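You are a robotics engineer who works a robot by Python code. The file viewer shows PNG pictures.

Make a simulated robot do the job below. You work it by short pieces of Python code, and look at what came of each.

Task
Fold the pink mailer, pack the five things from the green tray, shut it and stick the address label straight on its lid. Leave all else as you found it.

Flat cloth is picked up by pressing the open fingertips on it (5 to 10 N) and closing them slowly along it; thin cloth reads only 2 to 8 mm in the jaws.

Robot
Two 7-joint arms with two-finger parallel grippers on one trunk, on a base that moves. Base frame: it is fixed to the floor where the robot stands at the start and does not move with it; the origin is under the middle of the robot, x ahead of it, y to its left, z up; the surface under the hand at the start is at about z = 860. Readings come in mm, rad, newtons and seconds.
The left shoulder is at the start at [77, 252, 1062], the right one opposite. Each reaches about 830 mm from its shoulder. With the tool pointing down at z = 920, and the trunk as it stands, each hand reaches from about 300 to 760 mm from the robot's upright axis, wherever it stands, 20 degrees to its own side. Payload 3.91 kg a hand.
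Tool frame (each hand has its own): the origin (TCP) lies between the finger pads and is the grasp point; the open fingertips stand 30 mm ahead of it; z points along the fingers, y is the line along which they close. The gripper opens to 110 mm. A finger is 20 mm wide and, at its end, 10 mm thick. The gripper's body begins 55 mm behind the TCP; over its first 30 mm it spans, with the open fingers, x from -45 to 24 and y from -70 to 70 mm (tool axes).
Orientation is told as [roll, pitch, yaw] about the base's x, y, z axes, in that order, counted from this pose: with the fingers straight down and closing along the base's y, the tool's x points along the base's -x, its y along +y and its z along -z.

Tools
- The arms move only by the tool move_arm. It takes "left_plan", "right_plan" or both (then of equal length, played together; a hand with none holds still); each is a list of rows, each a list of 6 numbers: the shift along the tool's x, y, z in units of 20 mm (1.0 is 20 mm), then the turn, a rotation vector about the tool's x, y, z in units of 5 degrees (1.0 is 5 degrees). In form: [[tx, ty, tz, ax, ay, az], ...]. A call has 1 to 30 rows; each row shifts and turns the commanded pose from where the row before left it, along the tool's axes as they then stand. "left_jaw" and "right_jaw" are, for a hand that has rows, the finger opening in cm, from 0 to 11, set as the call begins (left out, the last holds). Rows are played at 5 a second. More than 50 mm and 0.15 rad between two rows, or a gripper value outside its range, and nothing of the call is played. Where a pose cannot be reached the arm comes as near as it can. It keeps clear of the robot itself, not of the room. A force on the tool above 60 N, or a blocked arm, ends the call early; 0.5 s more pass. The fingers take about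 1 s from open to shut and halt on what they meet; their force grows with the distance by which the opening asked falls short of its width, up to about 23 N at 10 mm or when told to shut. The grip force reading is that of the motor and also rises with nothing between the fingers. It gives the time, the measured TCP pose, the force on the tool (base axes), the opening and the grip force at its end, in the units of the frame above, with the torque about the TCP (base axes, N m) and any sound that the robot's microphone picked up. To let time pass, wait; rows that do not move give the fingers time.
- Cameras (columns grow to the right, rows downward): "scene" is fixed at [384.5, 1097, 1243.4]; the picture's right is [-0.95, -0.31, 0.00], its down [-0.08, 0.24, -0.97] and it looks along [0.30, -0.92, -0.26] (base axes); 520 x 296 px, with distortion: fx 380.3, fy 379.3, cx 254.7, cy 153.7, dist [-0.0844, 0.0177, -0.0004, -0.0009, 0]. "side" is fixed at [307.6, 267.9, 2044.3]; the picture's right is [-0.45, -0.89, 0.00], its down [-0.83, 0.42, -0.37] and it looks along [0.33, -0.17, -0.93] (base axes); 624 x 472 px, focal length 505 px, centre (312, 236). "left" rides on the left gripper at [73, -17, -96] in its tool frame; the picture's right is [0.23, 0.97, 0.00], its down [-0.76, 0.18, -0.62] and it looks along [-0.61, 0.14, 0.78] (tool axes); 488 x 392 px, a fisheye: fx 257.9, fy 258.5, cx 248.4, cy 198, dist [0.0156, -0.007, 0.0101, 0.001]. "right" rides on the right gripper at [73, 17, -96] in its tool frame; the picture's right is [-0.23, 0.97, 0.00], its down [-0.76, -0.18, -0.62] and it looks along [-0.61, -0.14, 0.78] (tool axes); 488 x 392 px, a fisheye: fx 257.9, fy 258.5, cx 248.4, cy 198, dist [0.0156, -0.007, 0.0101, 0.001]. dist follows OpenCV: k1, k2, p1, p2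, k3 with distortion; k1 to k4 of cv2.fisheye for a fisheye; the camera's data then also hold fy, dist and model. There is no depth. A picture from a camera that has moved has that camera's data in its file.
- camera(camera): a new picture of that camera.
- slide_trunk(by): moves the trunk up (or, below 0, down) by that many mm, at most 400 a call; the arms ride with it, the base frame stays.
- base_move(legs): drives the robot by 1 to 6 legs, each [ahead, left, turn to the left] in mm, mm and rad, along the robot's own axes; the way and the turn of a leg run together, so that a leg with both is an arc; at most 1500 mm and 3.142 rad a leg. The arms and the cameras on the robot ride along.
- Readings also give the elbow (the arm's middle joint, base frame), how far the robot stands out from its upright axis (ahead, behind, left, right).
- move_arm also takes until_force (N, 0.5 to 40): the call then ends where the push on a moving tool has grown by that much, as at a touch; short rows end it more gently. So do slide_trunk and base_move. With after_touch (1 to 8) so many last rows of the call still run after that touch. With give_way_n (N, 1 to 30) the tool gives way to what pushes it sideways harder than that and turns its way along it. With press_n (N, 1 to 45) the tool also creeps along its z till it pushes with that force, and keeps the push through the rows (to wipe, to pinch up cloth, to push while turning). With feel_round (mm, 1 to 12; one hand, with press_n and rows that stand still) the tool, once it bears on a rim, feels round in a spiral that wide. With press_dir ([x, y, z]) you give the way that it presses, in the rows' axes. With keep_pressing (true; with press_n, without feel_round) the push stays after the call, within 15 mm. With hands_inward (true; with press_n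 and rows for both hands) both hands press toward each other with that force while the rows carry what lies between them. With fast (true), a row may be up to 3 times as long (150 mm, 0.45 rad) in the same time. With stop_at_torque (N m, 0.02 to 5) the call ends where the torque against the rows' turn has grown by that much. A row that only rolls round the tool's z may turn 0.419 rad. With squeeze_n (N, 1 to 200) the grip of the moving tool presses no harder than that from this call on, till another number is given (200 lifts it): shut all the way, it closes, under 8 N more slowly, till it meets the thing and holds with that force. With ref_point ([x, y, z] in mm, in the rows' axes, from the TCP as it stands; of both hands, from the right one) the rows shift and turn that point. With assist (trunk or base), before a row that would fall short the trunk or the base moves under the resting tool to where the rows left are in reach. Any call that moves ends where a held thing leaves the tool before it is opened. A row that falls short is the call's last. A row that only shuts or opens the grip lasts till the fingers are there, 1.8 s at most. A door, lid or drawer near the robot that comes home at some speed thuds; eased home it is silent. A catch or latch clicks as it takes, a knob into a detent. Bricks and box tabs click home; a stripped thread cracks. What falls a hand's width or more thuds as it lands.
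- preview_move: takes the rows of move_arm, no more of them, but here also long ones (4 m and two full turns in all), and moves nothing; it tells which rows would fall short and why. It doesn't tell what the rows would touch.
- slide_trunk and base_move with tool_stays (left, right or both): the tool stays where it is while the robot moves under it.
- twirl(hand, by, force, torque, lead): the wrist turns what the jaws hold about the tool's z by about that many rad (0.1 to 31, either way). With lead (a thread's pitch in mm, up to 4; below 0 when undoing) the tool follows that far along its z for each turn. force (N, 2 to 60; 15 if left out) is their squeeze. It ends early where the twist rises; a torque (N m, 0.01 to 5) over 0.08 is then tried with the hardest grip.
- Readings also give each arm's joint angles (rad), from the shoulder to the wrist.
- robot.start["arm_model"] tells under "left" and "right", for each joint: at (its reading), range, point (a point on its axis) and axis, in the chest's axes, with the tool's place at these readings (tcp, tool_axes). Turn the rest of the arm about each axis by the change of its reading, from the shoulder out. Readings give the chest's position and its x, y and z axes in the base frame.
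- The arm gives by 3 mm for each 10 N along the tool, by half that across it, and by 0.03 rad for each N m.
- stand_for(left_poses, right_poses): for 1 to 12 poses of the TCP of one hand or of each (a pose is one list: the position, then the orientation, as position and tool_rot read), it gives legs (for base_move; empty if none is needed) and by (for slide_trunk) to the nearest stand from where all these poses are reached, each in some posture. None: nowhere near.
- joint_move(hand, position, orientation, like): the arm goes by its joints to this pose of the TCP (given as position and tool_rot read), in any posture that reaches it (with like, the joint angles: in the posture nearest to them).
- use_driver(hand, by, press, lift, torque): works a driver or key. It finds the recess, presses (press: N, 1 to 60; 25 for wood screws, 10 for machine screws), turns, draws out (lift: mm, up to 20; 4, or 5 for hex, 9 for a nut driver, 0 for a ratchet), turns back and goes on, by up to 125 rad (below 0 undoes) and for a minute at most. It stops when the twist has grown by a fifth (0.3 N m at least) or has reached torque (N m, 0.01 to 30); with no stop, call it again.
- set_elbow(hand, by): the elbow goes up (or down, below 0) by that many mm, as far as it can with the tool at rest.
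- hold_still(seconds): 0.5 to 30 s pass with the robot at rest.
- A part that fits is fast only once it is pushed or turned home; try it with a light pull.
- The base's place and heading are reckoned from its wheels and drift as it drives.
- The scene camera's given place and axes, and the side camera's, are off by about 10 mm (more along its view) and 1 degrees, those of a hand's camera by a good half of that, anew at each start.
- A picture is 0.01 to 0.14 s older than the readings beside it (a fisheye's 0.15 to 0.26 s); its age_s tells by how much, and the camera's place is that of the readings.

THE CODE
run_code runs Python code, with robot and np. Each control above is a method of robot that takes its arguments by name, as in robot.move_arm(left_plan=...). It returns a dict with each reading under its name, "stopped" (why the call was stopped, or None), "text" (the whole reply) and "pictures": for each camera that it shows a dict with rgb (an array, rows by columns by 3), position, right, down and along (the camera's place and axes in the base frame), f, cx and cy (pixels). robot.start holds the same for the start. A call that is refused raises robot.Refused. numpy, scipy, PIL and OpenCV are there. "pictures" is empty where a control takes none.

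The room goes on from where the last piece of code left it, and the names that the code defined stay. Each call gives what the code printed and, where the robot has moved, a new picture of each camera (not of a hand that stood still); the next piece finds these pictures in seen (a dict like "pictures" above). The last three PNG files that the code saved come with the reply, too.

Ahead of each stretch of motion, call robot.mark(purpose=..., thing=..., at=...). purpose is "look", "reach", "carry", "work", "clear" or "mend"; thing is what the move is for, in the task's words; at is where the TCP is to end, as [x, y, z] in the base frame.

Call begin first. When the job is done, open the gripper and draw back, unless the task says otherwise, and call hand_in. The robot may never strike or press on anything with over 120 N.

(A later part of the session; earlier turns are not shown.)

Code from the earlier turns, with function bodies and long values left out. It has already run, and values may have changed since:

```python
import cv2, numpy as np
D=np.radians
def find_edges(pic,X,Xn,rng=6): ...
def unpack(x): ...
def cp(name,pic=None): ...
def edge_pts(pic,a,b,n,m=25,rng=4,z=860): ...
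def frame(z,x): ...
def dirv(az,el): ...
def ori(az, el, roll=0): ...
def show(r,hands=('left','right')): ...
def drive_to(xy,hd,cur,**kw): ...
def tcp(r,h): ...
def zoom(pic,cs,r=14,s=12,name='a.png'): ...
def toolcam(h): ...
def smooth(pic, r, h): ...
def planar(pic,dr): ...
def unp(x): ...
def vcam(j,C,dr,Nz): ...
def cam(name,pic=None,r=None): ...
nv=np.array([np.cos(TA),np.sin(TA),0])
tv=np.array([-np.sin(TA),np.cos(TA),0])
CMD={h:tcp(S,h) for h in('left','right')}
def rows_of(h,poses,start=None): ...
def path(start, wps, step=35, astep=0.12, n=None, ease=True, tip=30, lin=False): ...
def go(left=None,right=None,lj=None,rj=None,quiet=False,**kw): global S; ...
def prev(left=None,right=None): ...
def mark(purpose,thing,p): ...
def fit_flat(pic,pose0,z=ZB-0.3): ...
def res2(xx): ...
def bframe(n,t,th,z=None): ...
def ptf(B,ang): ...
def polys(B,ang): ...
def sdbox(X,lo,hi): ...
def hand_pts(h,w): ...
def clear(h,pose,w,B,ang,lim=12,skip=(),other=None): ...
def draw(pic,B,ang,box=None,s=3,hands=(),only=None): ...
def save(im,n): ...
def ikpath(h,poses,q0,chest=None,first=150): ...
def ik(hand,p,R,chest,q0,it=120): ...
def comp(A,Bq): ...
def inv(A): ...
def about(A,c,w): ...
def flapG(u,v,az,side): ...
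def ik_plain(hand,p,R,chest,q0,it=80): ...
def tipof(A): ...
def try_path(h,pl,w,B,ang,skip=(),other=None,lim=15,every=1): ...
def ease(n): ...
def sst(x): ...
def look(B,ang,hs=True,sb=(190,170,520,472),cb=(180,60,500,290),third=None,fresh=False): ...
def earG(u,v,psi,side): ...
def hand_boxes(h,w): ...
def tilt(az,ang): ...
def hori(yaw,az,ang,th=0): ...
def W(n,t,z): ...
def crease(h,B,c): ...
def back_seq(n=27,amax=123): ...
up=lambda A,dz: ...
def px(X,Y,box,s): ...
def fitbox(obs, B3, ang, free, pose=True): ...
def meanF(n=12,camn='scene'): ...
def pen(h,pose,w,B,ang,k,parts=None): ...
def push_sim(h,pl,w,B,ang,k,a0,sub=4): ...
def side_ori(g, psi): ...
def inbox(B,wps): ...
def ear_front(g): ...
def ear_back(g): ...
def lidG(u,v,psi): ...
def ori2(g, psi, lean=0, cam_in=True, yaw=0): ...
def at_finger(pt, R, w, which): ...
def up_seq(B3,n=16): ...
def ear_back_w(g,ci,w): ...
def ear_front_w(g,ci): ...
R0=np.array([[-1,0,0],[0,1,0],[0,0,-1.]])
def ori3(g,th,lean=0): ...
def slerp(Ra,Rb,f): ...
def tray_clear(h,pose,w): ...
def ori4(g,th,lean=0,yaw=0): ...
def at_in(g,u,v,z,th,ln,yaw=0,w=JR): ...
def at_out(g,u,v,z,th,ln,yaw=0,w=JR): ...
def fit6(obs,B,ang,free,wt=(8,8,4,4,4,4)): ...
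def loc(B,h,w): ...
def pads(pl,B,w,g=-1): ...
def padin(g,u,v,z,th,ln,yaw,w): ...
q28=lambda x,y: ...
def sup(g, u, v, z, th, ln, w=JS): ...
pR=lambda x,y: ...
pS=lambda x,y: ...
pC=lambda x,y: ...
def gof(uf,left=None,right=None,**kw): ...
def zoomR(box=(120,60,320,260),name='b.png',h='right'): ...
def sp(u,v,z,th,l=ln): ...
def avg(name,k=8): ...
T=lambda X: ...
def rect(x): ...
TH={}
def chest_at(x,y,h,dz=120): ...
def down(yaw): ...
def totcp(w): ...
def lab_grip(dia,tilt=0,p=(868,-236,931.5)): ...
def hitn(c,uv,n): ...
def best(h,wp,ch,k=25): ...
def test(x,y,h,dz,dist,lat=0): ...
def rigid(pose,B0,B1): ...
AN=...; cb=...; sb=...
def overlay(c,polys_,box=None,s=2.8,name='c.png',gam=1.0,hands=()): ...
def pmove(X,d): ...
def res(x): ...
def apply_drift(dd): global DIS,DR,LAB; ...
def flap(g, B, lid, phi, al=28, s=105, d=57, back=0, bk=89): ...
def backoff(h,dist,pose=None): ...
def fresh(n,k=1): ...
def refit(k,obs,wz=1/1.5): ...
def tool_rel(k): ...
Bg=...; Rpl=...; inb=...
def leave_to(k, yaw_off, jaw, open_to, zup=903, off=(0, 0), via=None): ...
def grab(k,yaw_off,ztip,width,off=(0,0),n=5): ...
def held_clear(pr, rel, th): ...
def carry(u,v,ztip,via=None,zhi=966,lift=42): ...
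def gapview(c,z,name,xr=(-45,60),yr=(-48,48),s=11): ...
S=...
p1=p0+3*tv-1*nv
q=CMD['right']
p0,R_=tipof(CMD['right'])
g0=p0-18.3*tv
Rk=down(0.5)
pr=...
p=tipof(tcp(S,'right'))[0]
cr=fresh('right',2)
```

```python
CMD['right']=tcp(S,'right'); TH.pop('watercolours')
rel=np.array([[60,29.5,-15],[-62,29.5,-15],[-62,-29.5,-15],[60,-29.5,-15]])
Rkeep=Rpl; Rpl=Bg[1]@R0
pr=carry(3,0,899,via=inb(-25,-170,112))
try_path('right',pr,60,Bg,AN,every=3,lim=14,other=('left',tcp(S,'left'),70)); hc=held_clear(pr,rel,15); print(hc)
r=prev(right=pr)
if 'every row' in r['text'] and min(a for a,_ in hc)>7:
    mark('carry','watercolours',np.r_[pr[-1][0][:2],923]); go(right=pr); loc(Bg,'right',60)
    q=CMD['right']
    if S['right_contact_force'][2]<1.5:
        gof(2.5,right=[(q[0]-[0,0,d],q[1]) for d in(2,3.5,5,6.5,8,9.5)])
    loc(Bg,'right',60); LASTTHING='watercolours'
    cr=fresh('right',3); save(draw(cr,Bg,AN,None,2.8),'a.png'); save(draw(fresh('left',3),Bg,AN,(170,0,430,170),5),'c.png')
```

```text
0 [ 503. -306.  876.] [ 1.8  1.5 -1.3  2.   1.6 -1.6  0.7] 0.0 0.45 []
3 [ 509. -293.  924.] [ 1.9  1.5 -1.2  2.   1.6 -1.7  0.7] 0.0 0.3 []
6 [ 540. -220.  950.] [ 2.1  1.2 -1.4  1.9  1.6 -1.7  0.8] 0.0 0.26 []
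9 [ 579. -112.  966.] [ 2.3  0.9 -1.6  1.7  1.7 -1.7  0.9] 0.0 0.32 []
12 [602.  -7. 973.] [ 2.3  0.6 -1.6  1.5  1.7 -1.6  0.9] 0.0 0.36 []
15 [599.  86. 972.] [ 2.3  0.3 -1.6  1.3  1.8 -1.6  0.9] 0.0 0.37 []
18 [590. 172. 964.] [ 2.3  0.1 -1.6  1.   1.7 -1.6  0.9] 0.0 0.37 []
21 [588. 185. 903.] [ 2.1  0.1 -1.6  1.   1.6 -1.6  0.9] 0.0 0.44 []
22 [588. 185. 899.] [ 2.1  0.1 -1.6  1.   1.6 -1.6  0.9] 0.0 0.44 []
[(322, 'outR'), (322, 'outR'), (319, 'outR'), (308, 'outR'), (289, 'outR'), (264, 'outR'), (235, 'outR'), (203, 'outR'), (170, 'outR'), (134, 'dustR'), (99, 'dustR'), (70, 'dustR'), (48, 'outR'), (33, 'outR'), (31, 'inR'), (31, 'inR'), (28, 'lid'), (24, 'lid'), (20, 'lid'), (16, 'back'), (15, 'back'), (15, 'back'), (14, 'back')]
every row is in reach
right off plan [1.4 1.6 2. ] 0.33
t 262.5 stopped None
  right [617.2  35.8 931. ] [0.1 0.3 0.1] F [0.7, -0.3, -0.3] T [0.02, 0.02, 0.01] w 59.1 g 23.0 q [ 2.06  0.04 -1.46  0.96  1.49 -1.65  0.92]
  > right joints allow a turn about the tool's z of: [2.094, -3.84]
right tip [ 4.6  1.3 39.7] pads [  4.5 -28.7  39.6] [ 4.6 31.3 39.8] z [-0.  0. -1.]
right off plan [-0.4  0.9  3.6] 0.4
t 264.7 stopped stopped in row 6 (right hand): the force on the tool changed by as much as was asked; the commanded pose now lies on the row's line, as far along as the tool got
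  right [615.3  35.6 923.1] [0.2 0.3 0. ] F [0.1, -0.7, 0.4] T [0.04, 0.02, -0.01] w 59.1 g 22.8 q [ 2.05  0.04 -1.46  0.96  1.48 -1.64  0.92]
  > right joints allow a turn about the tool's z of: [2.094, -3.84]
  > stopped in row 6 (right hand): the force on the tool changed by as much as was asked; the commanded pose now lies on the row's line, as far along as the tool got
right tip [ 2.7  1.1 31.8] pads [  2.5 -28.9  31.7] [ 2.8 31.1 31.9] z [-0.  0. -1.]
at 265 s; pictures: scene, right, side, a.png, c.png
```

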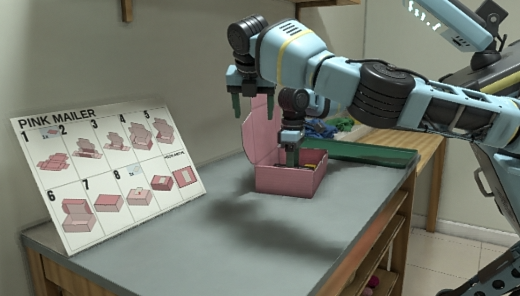

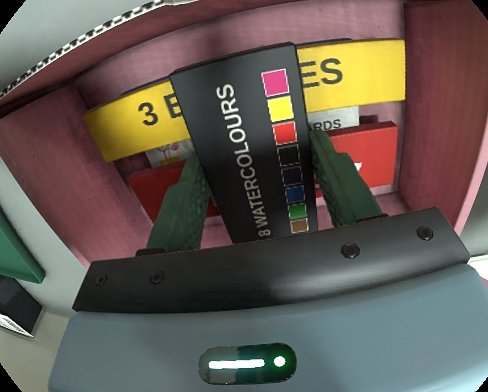

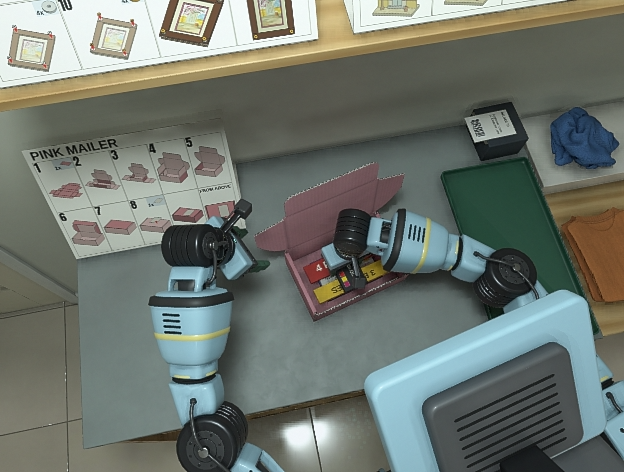

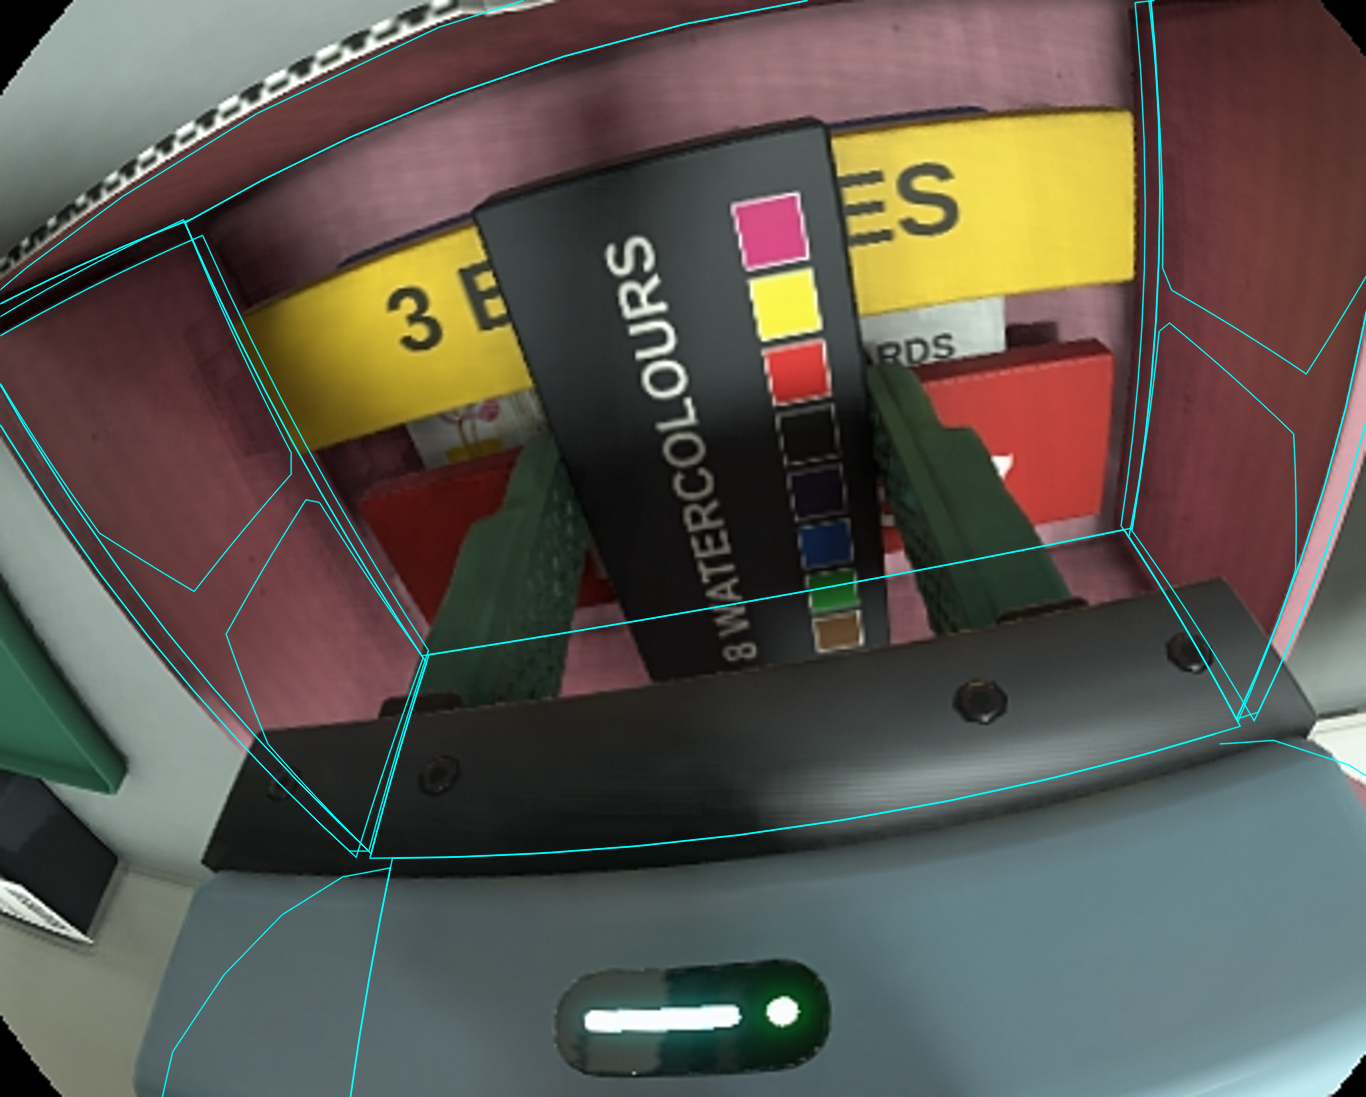

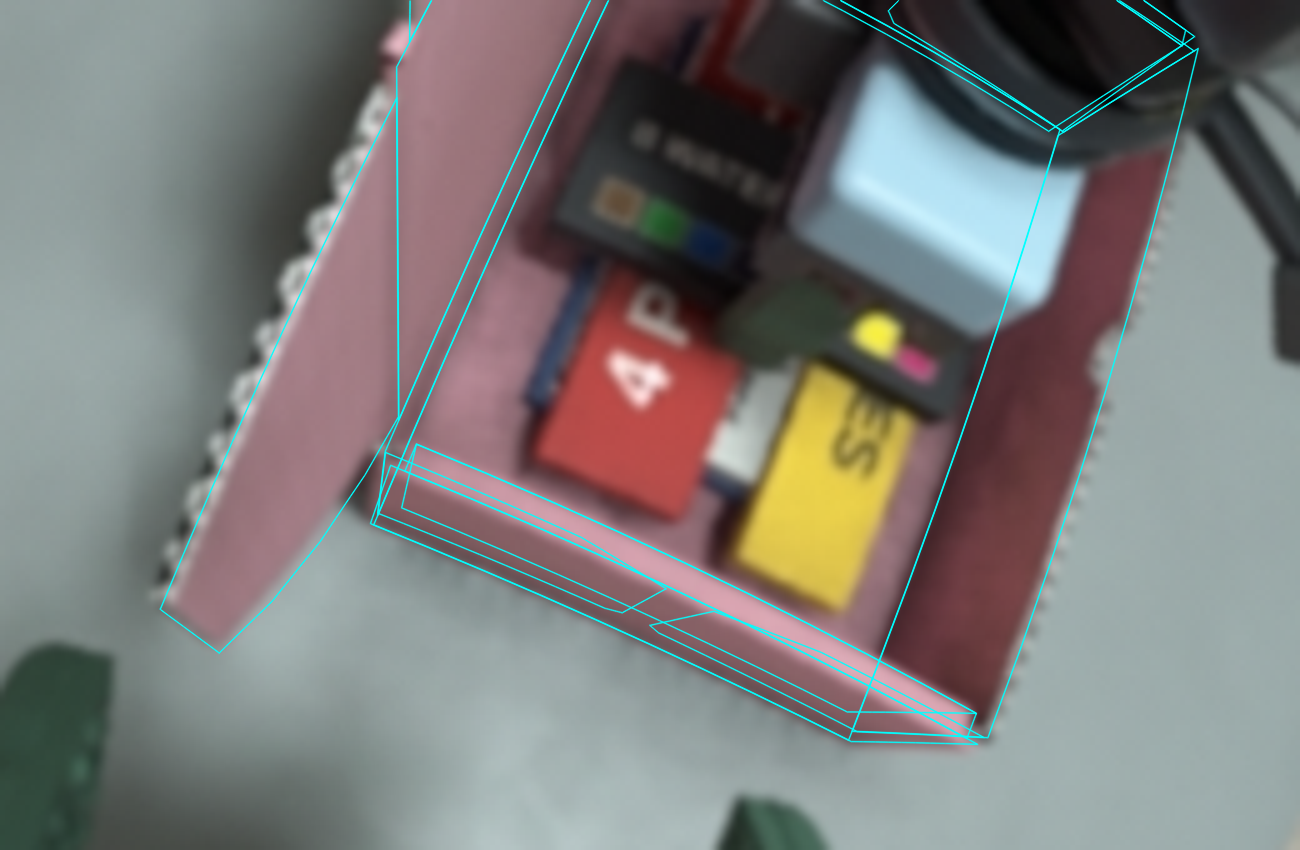

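```python
BK=87.5
def flap(g,B,lid,phi,al=30,s=105,d=57,back=0,bk=BK):
    k='dustL' if g>0 else 'dustR'
    p,R=ptf(B,{'back':bk,'lid':lid,k:phi})[k]
    z=-np.array([np.cos(D(al)),g*np.sin(D(al)),0]); x=g*np.array([np.sin(D(al)),-g*np.cos(D(al)),0])
    return (p+R@(np.array([157+s,g*(109.5+d),0])-back*z),R@frame(z,x))
def on_panel(B,ang,k,uv,R,side=-1,w=0,gap=0):
    # fingertip pose whose most advanced tip corner touches panel k at uv, on the given side (-1: the box's outside)
    p,Rp=ptf(B,ang)[k]; nrm=side*Rp[:,2]; P=p+Rp@np.r_[uv,0.]+nrm*(1.3+gap)
    cx=-10*np.tanh(8*(R[:,0]@nrm))*R[:,0]; cy=-(w/2+10)*np.tanh(8*(R[:,1]@nrm))*R[:,1]
    return (P-cx-cy,R)
def A_(**k): return {**AN,**k}
GL=flap(1,Bg,4,10)
pa=path(CMD['left'],[flap(1,Bg,4,10,back=25),GL],step=14)
try_path('left',pa,86,Bg,AN,lim=12)
prev(left=pa)
# tuck stroke with the lid held at 13
LD=14; Rs=Bg[1]@ori3(-1,10,28)
st=[on_panel(Bg,A_(lid=LD,tuck=a),'tuck',(311.5+52,-25),Rs) for a in(0,20,40,60,80,100,120)]
for (p,R),a in zip(st,(0,20,40,60,80,100,120)): print(a,((p-Bg[0])@Bg[1]).round(0),clear('right',totcp([(p,R)])[0],0,Bg,A_(lid=LD,tuck=a,dustL=12),lim=10,other=('left',totcp([flap(1,Bg,LD,12)])[0],3)))
p0,R_=tipof(CMD['right'])
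up1=(np.r_[p0[:2],950],R_)
app=[(inb(-15,-12,170),slerp(R_,Rs,.3)),(inb(-15,-22,265),slerp(R_,Rs,.8)),(inb(15,-25,322),Rs),(inb(55,-25,326),Rs),(inb(72,-25,305),Rs),(inb(66,-25,290),Rs)]
pb=path(totcp([up1])[0],app,step=34)
try_path('right',pb,0,Bg,A_(lid=LD,dustL=12),lim=25,other=('left',totcp([flap(1,Bg,LD,12)])[0],3))
prev(right=totcp([up1])+pb+totcp(st))
```

```text
0 [ 599.  380. 1086.] [ 2.3  0.4 -1.4  0.9 -1.2  1.6 -0.9] 0.0 0.42 []
1 [ 602.  377. 1077.] [ 2.3  0.4 -1.4  0.9 -1.2  1.6 -0.9] 0.0 0.45 []
2 [ 606.  373. 1066.] [ 2.3  0.4 -1.4  0.9 -1.2  1.5 -0.9] 0.0 0.48 []
3 [ 609.  368. 1056.] [ 2.3  0.4 -1.4  0.9 -1.2  1.5 -0.9] 0.0 0.5 [(11, 'dustL', 'f-')]
4 [ 611.  364. 1048.] [ 2.3  0.4 -1.4  0.9 -1.2  1.5 -0.9] 0.0 0.52 [(11, 'dustL', 'f-')]
5 [ 612.  362. 1044.] [ 2.2  0.4 -1.4  0.9 -1.2  1.5 -0.9] 0.0 0.53 [(10, 'dustL', 'f-')]
every row is in reach
0 [ 51. -23. 286.] [(-5, 'tuck', 'f+'), (-5, 'tuck', 'f-'), (2, 'tuck', 'F-'), (4, 'tuck', 'F+')]
20 [ 34. -20. 280.] [(0, 'tuck', 'f-'), (1, 'tuck', 'f+'), (3, 'tuck', 'F-'), (5, 'tuck', 'F+')]
40 [ 21. -18. 269.] [(2, 'tuck', 'f-'), (3, 'tuck', 'f+'), (9, 'tuck', 'F-')]
60 [ 12. -17. 253.] [(3, 'tuck', 'f-'), (4, 'tuck', 'f+')]
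80 [  8. -17. 235.] [(2, 'tuck', 'f-'), (3, 'tuck', 'f+')]
100 [  9. -17. 216.] [(1, 'tuck', 'f-'), (2, 'tuck', 'f+')]
120 [  3. -17. 193.] [(1, 'tuck', 'f-'), (2, 'tuck', 'f+')]
0 [585. 183. 960.] [ 2.2  0.1 -1.5  1.   1.6 -1.7  1. ] 0.0 0.35 [(-9, 'tuck', 'wrist'), (6, 'tuck', 'blk'), (7, 'tuck', 'neck')]
1 [580. 178. 981.] [ 2.3  0.1 -1.6  1.1  1.7 -1.6  1. ] 0.0 0.38 [(4, 'tuck', 'wrist'), (13, 'tuck', 'blk'), (16, 'tuck', 'neck')]
2 [ 575.  172. 1009.] [ 2.3  0.2 -1.6  1.2  1.7 -1.6  1.1] 0.0 0.39 [(20, 'tuck', 'blk')]
3 [ 574.  168. 1038.] [ 2.4  0.2 -1.5  1.2  1.7 -1.6  1.1] 0.0 0.4 [(25, 'tuck', 'blk')]
4 [ 575.  164. 1067.] [ 2.4  0.2 -1.5  1.3  1.7 -1.6  1.1] 0.0 0.41 []
5 [ 576.  161. 1097.] [ 2.4  0.3 -1.5  1.4  1.6 -1.6  1.1] 0.0 0.41 []
6 [ 576.  159. 1125.] [ 2.5  0.3 -1.4  1.4  1.6 -1.6  1.2] 0.0 0.42 []
7 [ 584.  159. 1156.] [ 2.5  0.3 -1.4  1.3  1.6 -1.6  1.1] 0.0 0.4 []
8 [ 601.  162. 1181.] [ 2.5  0.3 -1.4  1.3  1.5 -1.6  1.1] 0.0 0.4 []
9 [ 627.  169. 1186.] [ 2.5  0.2 -1.4  1.1  1.5 -1.6  1. ] 0.0 0.42 [(20, 'tuck', 'f-'), (21, 'tuck', 'f+')]
10 [ 654.  176. 1182.] [ 2.5  0.1 -1.4  1.   1.5 -1.6  0.9] 0.0 0.44 [(22, 'tuck', 'f-'), (23, 'tuck', 'f+')]
11 [ 660.  177. 1161.] [ 2.4  0.2 -1.4  1.   1.4 -1.5  0.9] 0.0 0.46 [(18, 'tuck', 'F-'), (18, 'tuck', 'f-'), (19, 'tuck', 'f+')]
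12 [ 655.  176. 1151.] [ 2.4  0.2 -1.4  1.   1.4 -1.5  0.9] 0.0 0.47 [(8, 'tuck', 'F-'), (9, 'tuck', 'f+'), (9, 'tuck', 'f-')]
every row is in reach
at 265 s; pictures: scene, side
```

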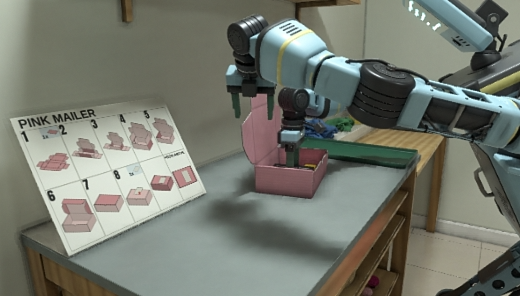

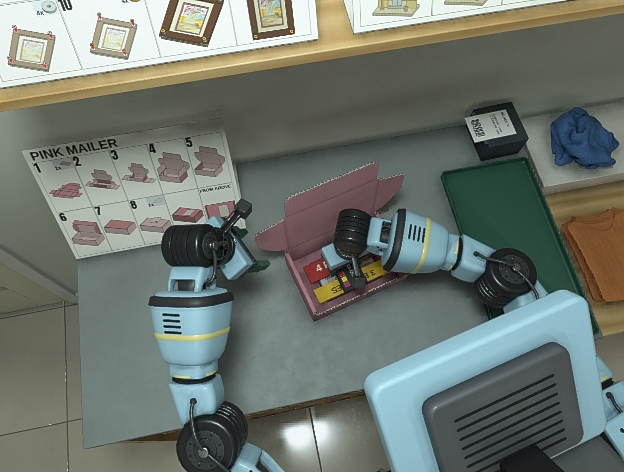

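```python
a=[(CMD['right'][0]+[0,0,1.5],R_)]+path((CMD['right'][0]+[0,0,1.5],R_),[(np.r_[inb(-2,0,0)[:2],948],R_)],n=5)
mark('clear','watercolours',a[-1][0])
go(left=pa,right=a,lj=80,rj=72)
b=path(CMD['right'],[(inb(-18,-12,170),slerp(R_,Rs,.35)),(inb(-18,-22,262),slerp(R_,Rs,.85))],step=34)
mark('reach','tuck flap of the lid',totcp([(inb(66,-25,290),Rs)])[0][0])
go(left=[CMD['left']]*len(b),right=b,lj=0,rj=0,squeeze_n=10)
AN.update(lid=4,dustL=10)
loc(Bg,'left',3); print(((flap(1,Bg,4,10)[0]-Bg[0])@Bg[1]).round(1))
def look2(third='left',box=None,s=2.8):
    save(draw(fresh('scene',2),Bg,AN,cb,7),'a.png'); save(draw(fresh('side',2),Bg,AN,sb,6),'b.png')
    if third: save(draw(fresh(third,2),Bg,AN,box,s),'c.png')
look2()
```

```text
left off plan [ 1.9  0.2 -2.7] 0.23
right off plan [3.5 0.7 0.2] 0.11
t 266.3 stopped None
  left [ 680.2  215.  1067.1] [-1.7 30.3 99.2] F [-0.3, 0.6, 0.0] T [0.0, -0.02, 0.02] w 80.0 g 0.1 q [ 2.18  0.43 -1.29  0.89 -1.3   1.54 -0.9 ]
  right [614.2  34.3 978.2] [0.2 0.3 0.1] F [-0.2, -0.2, -0.7] T [0.04, 0.01, 0.02] w 72.4 g 0.1 q [ 2.12  0.04 -1.4   0.96  1.51 -1.73  0.93]
  > left joints allow a turn about the tool's z of: [2.094, -4.014]
  > right joints allow a turn about the tool's z of: [2.094, -3.84]
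left off plan [ 2.1  0.6 -2.5] 0.24
right off plan [ 2.2  0.8 -0.7] 0.36
t 268.3 stopped None
  left [ 680.4  215.3 1067.3] [-1.7 30.4 99.2] F [0.7, 0.5, 1.0] T [0.03, -0.01, -0.02] w 40.0 g 0.1 q [ 2.18  0.43 -1.29  0.89 -1.3   1.53 -0.9 ]
  right [ 584.8    8.7 1149.8] [  9.2 -23.7  -3.6] F [0.1, 0.3, -0.2] T [0.0, 0.0, 0.01] w 36.1 g 0.0 q [ 2.34  0.29 -1.27  1.44  1.44 -1.68  1.19]
  > left joints allow a turn about the tool's z of: [2.094, -4.014]
  > right joints allow a turn about the tool's z of: [1.92, -4.189]
left tip [ 71.9 165.6 180.1] pads [ 73.3 165.8 180.2] [ 70.4 165.3 180.1] z [ 0.11 -0.5  -0.86]
[ 69.8 165.6 182.6]
at 270 s; pictures: scene, right, left, side, a.png, b.png, c.png
```

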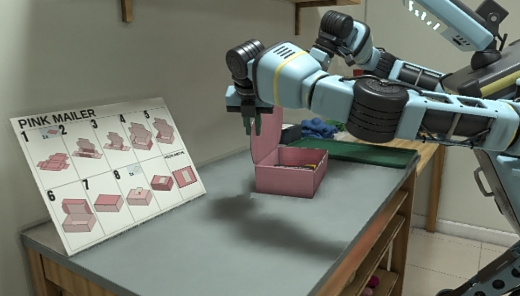

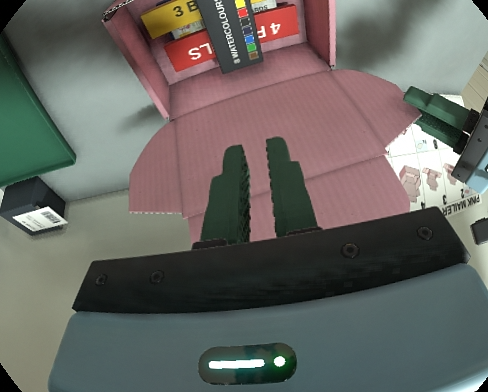

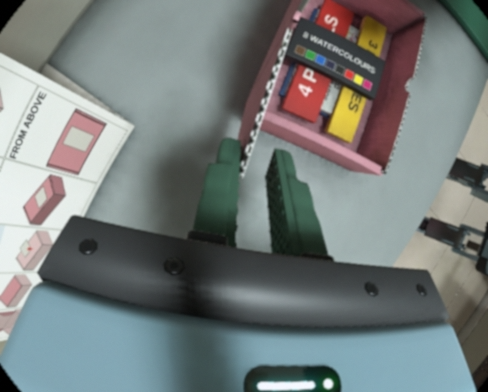

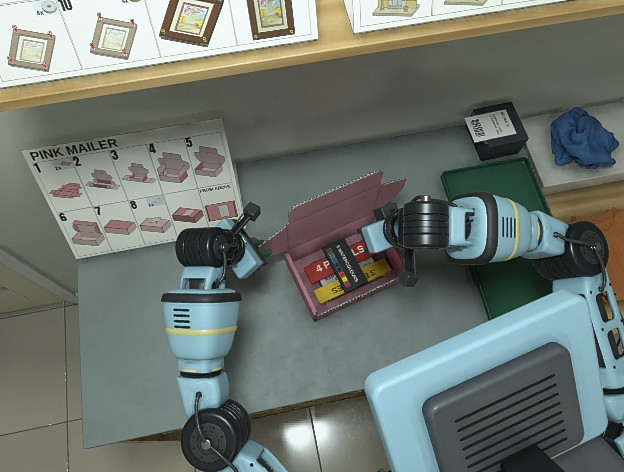

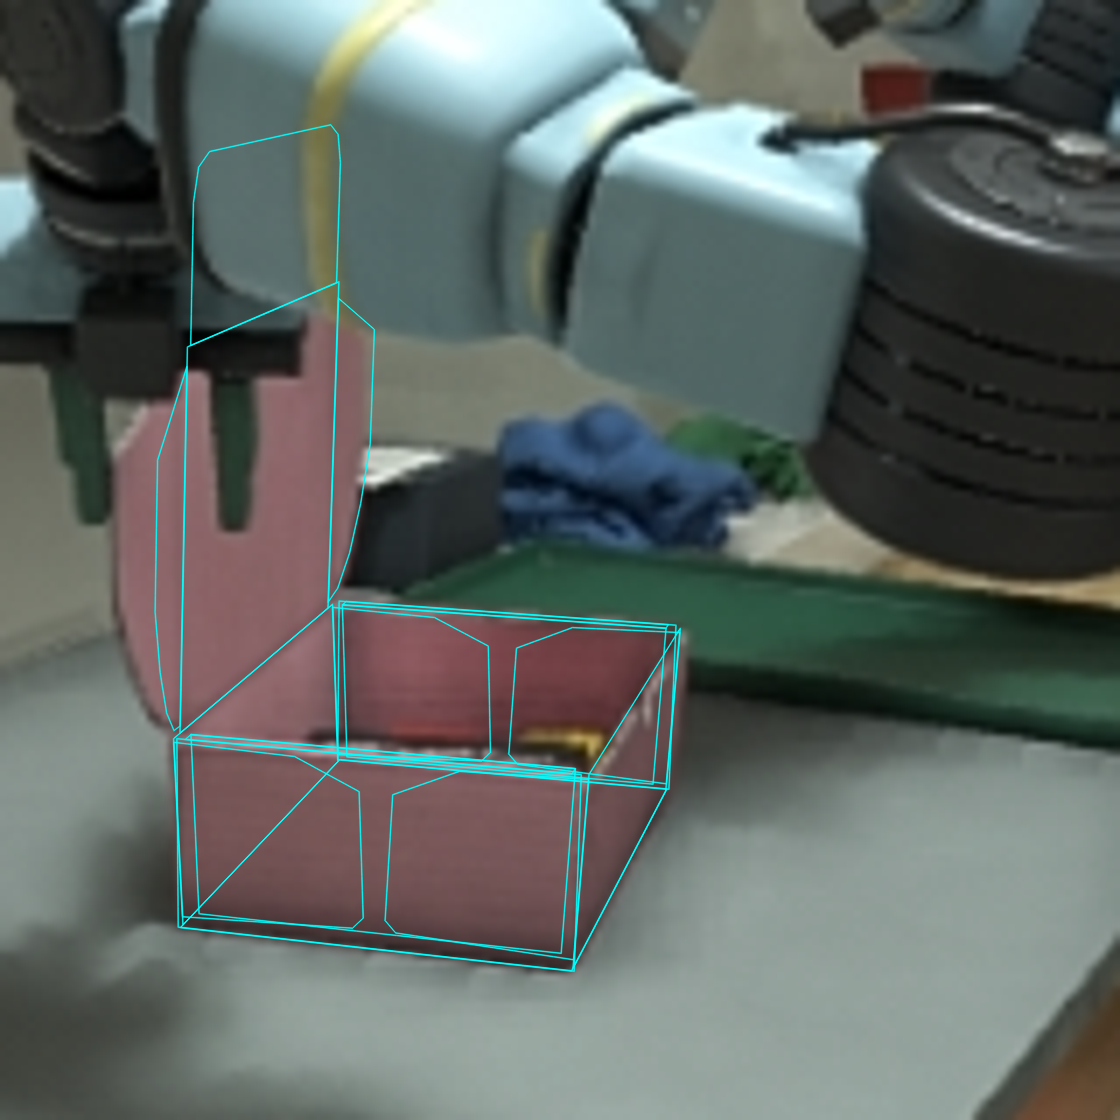

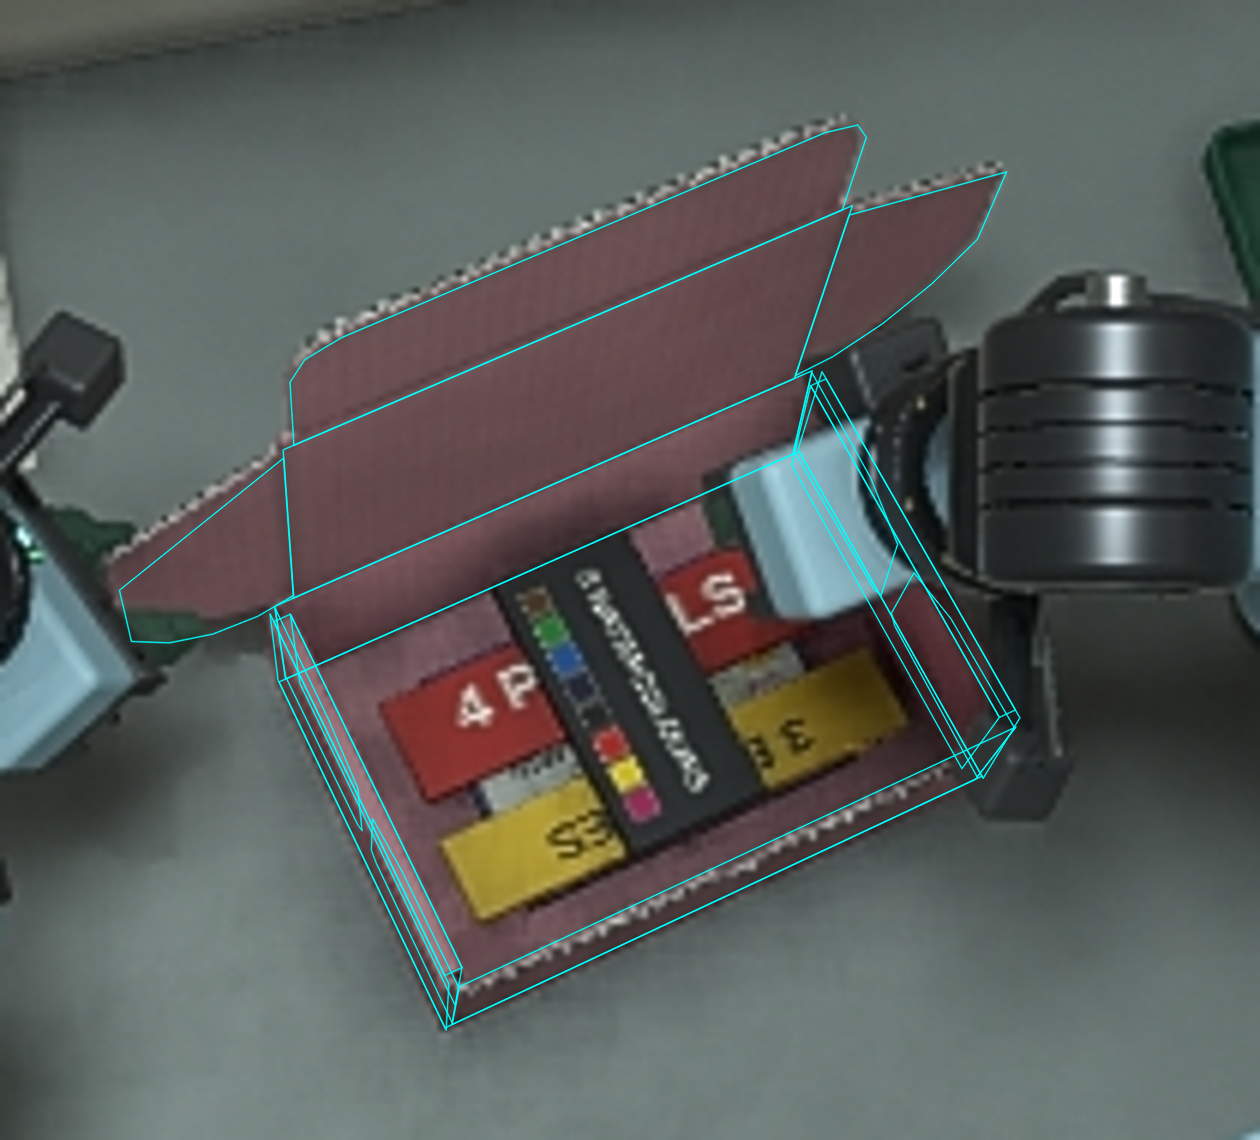

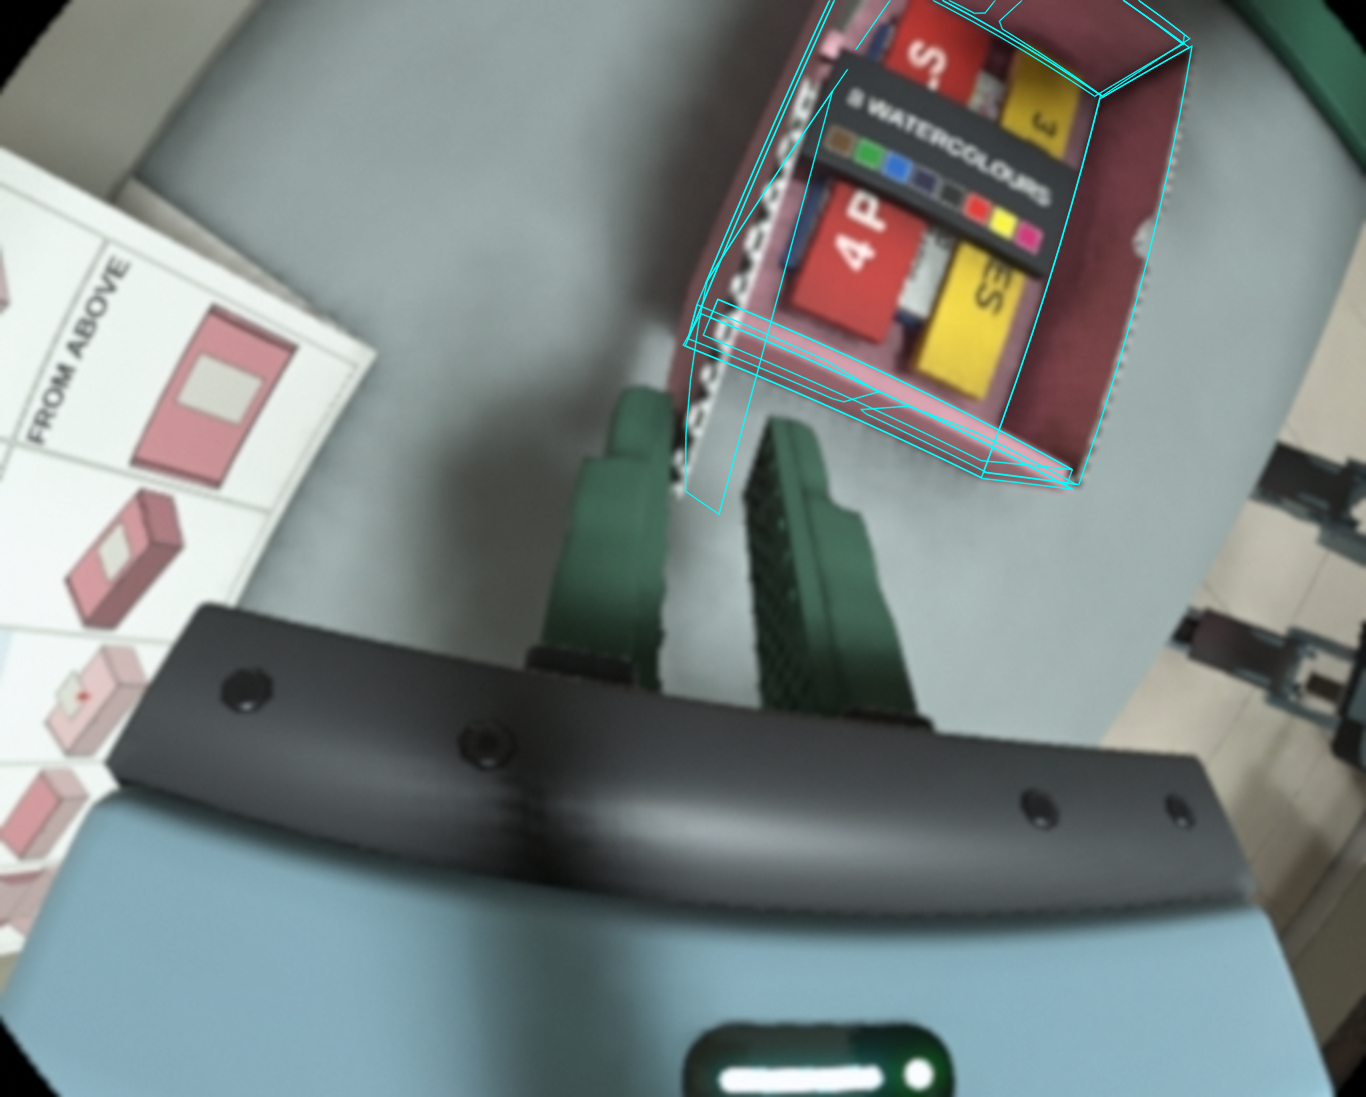

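```python
b=path(CMD['right'],[(inb(-8,-24,305),Rs),(inb(15,-25,325),Rs)],n=4,ease=False)
go(left=[CMD['left']]*4,right=b,lj=0,rj=0,squeeze_n=14)
if S['left_width']<5 and S['left_finger_force']>5:
    # the flap's model pose is tied to where the left hand really is
    offL=comp(inv(totcp([flap(1,Bg,4,10)])[0]),CMD['left'])
    Lp=lambda lid,phi:comp(totcp([flap(1,Bg,lid,phi)])[0],offL)
    a=[Lp(l,10+(l-4)*0.2) for l in(5.5,8.5,11.5,13.3,14,14,14)]
    b=path(CMD['right'],[(inb(50,-25,328),Rs),(inb(73,-25,316),Rs),(inb(70,-25,292),Rs)],n=7)
    go(left=a,right=b)
    AN.update(lid=14,dustL=12)
look2('right')
```

```text
left off plan [ 2.1  0.4 -2.4] 0.45
right off plan [1.5 0.4 0.8] 0.23
t 271.5 stopped None
  left [ 680.4  215.1 1067.4] [-1.4 30.6 99.4] F [0.8, -0.2, 1.0] T [0.04, 0.06, -0.07] w 2.2 g 14.4 q [ 2.18  0.43 -1.29  0.89 -1.29  1.53 -0.91]
  right [ 615.1    5.  1213.2] [ 11.3 -27.6  -4.8] F [0.3, 0.0, -0.5] T [0.01, -0.03, 0.01] w 0.0 g 18.2 q [ 2.43  0.23 -1.23  1.23  1.41 -1.68  1.05]
  > left joints allow a turn about the tool's z of: [2.094, -4.014]
  > right joints allow a turn about the tool's z of: [1.92, -4.014]
left off plan [-1.3  0.8 -0.2] 0.72
right off plan [ 2.5 -0.5 -1. ] 0.27
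t 273.4 stopped None
  left [ 652.3  215.8 1064.4] [-12.6  31.5  95.3] F [1.0, -0.7, 2.0] T [0.17, 0.19, -0.04] w 2.2 g 14.1 q [ 2.13  0.61 -1.29  1.29 -1.39  1.34 -0.74]
  right [ 670.8    4.1 1178.4] [ 11.3 -27.7  -4.8] F [-0.5, -0.1, -0.2] T [-0.02, 0.0, 0.02] w 0.0 g 17.6 q [ 2.38  0.15 -1.27  1.01  1.36 -1.57  0.9 ]
  > left joints allow a turn about the tool's z of: [2.269, -3.84]
  > right joints allow a turn about the tool's z of: [2.094, -3.84]
at 273 s; pictures: scene, right, left, side, a.png, b.png, c.png
```

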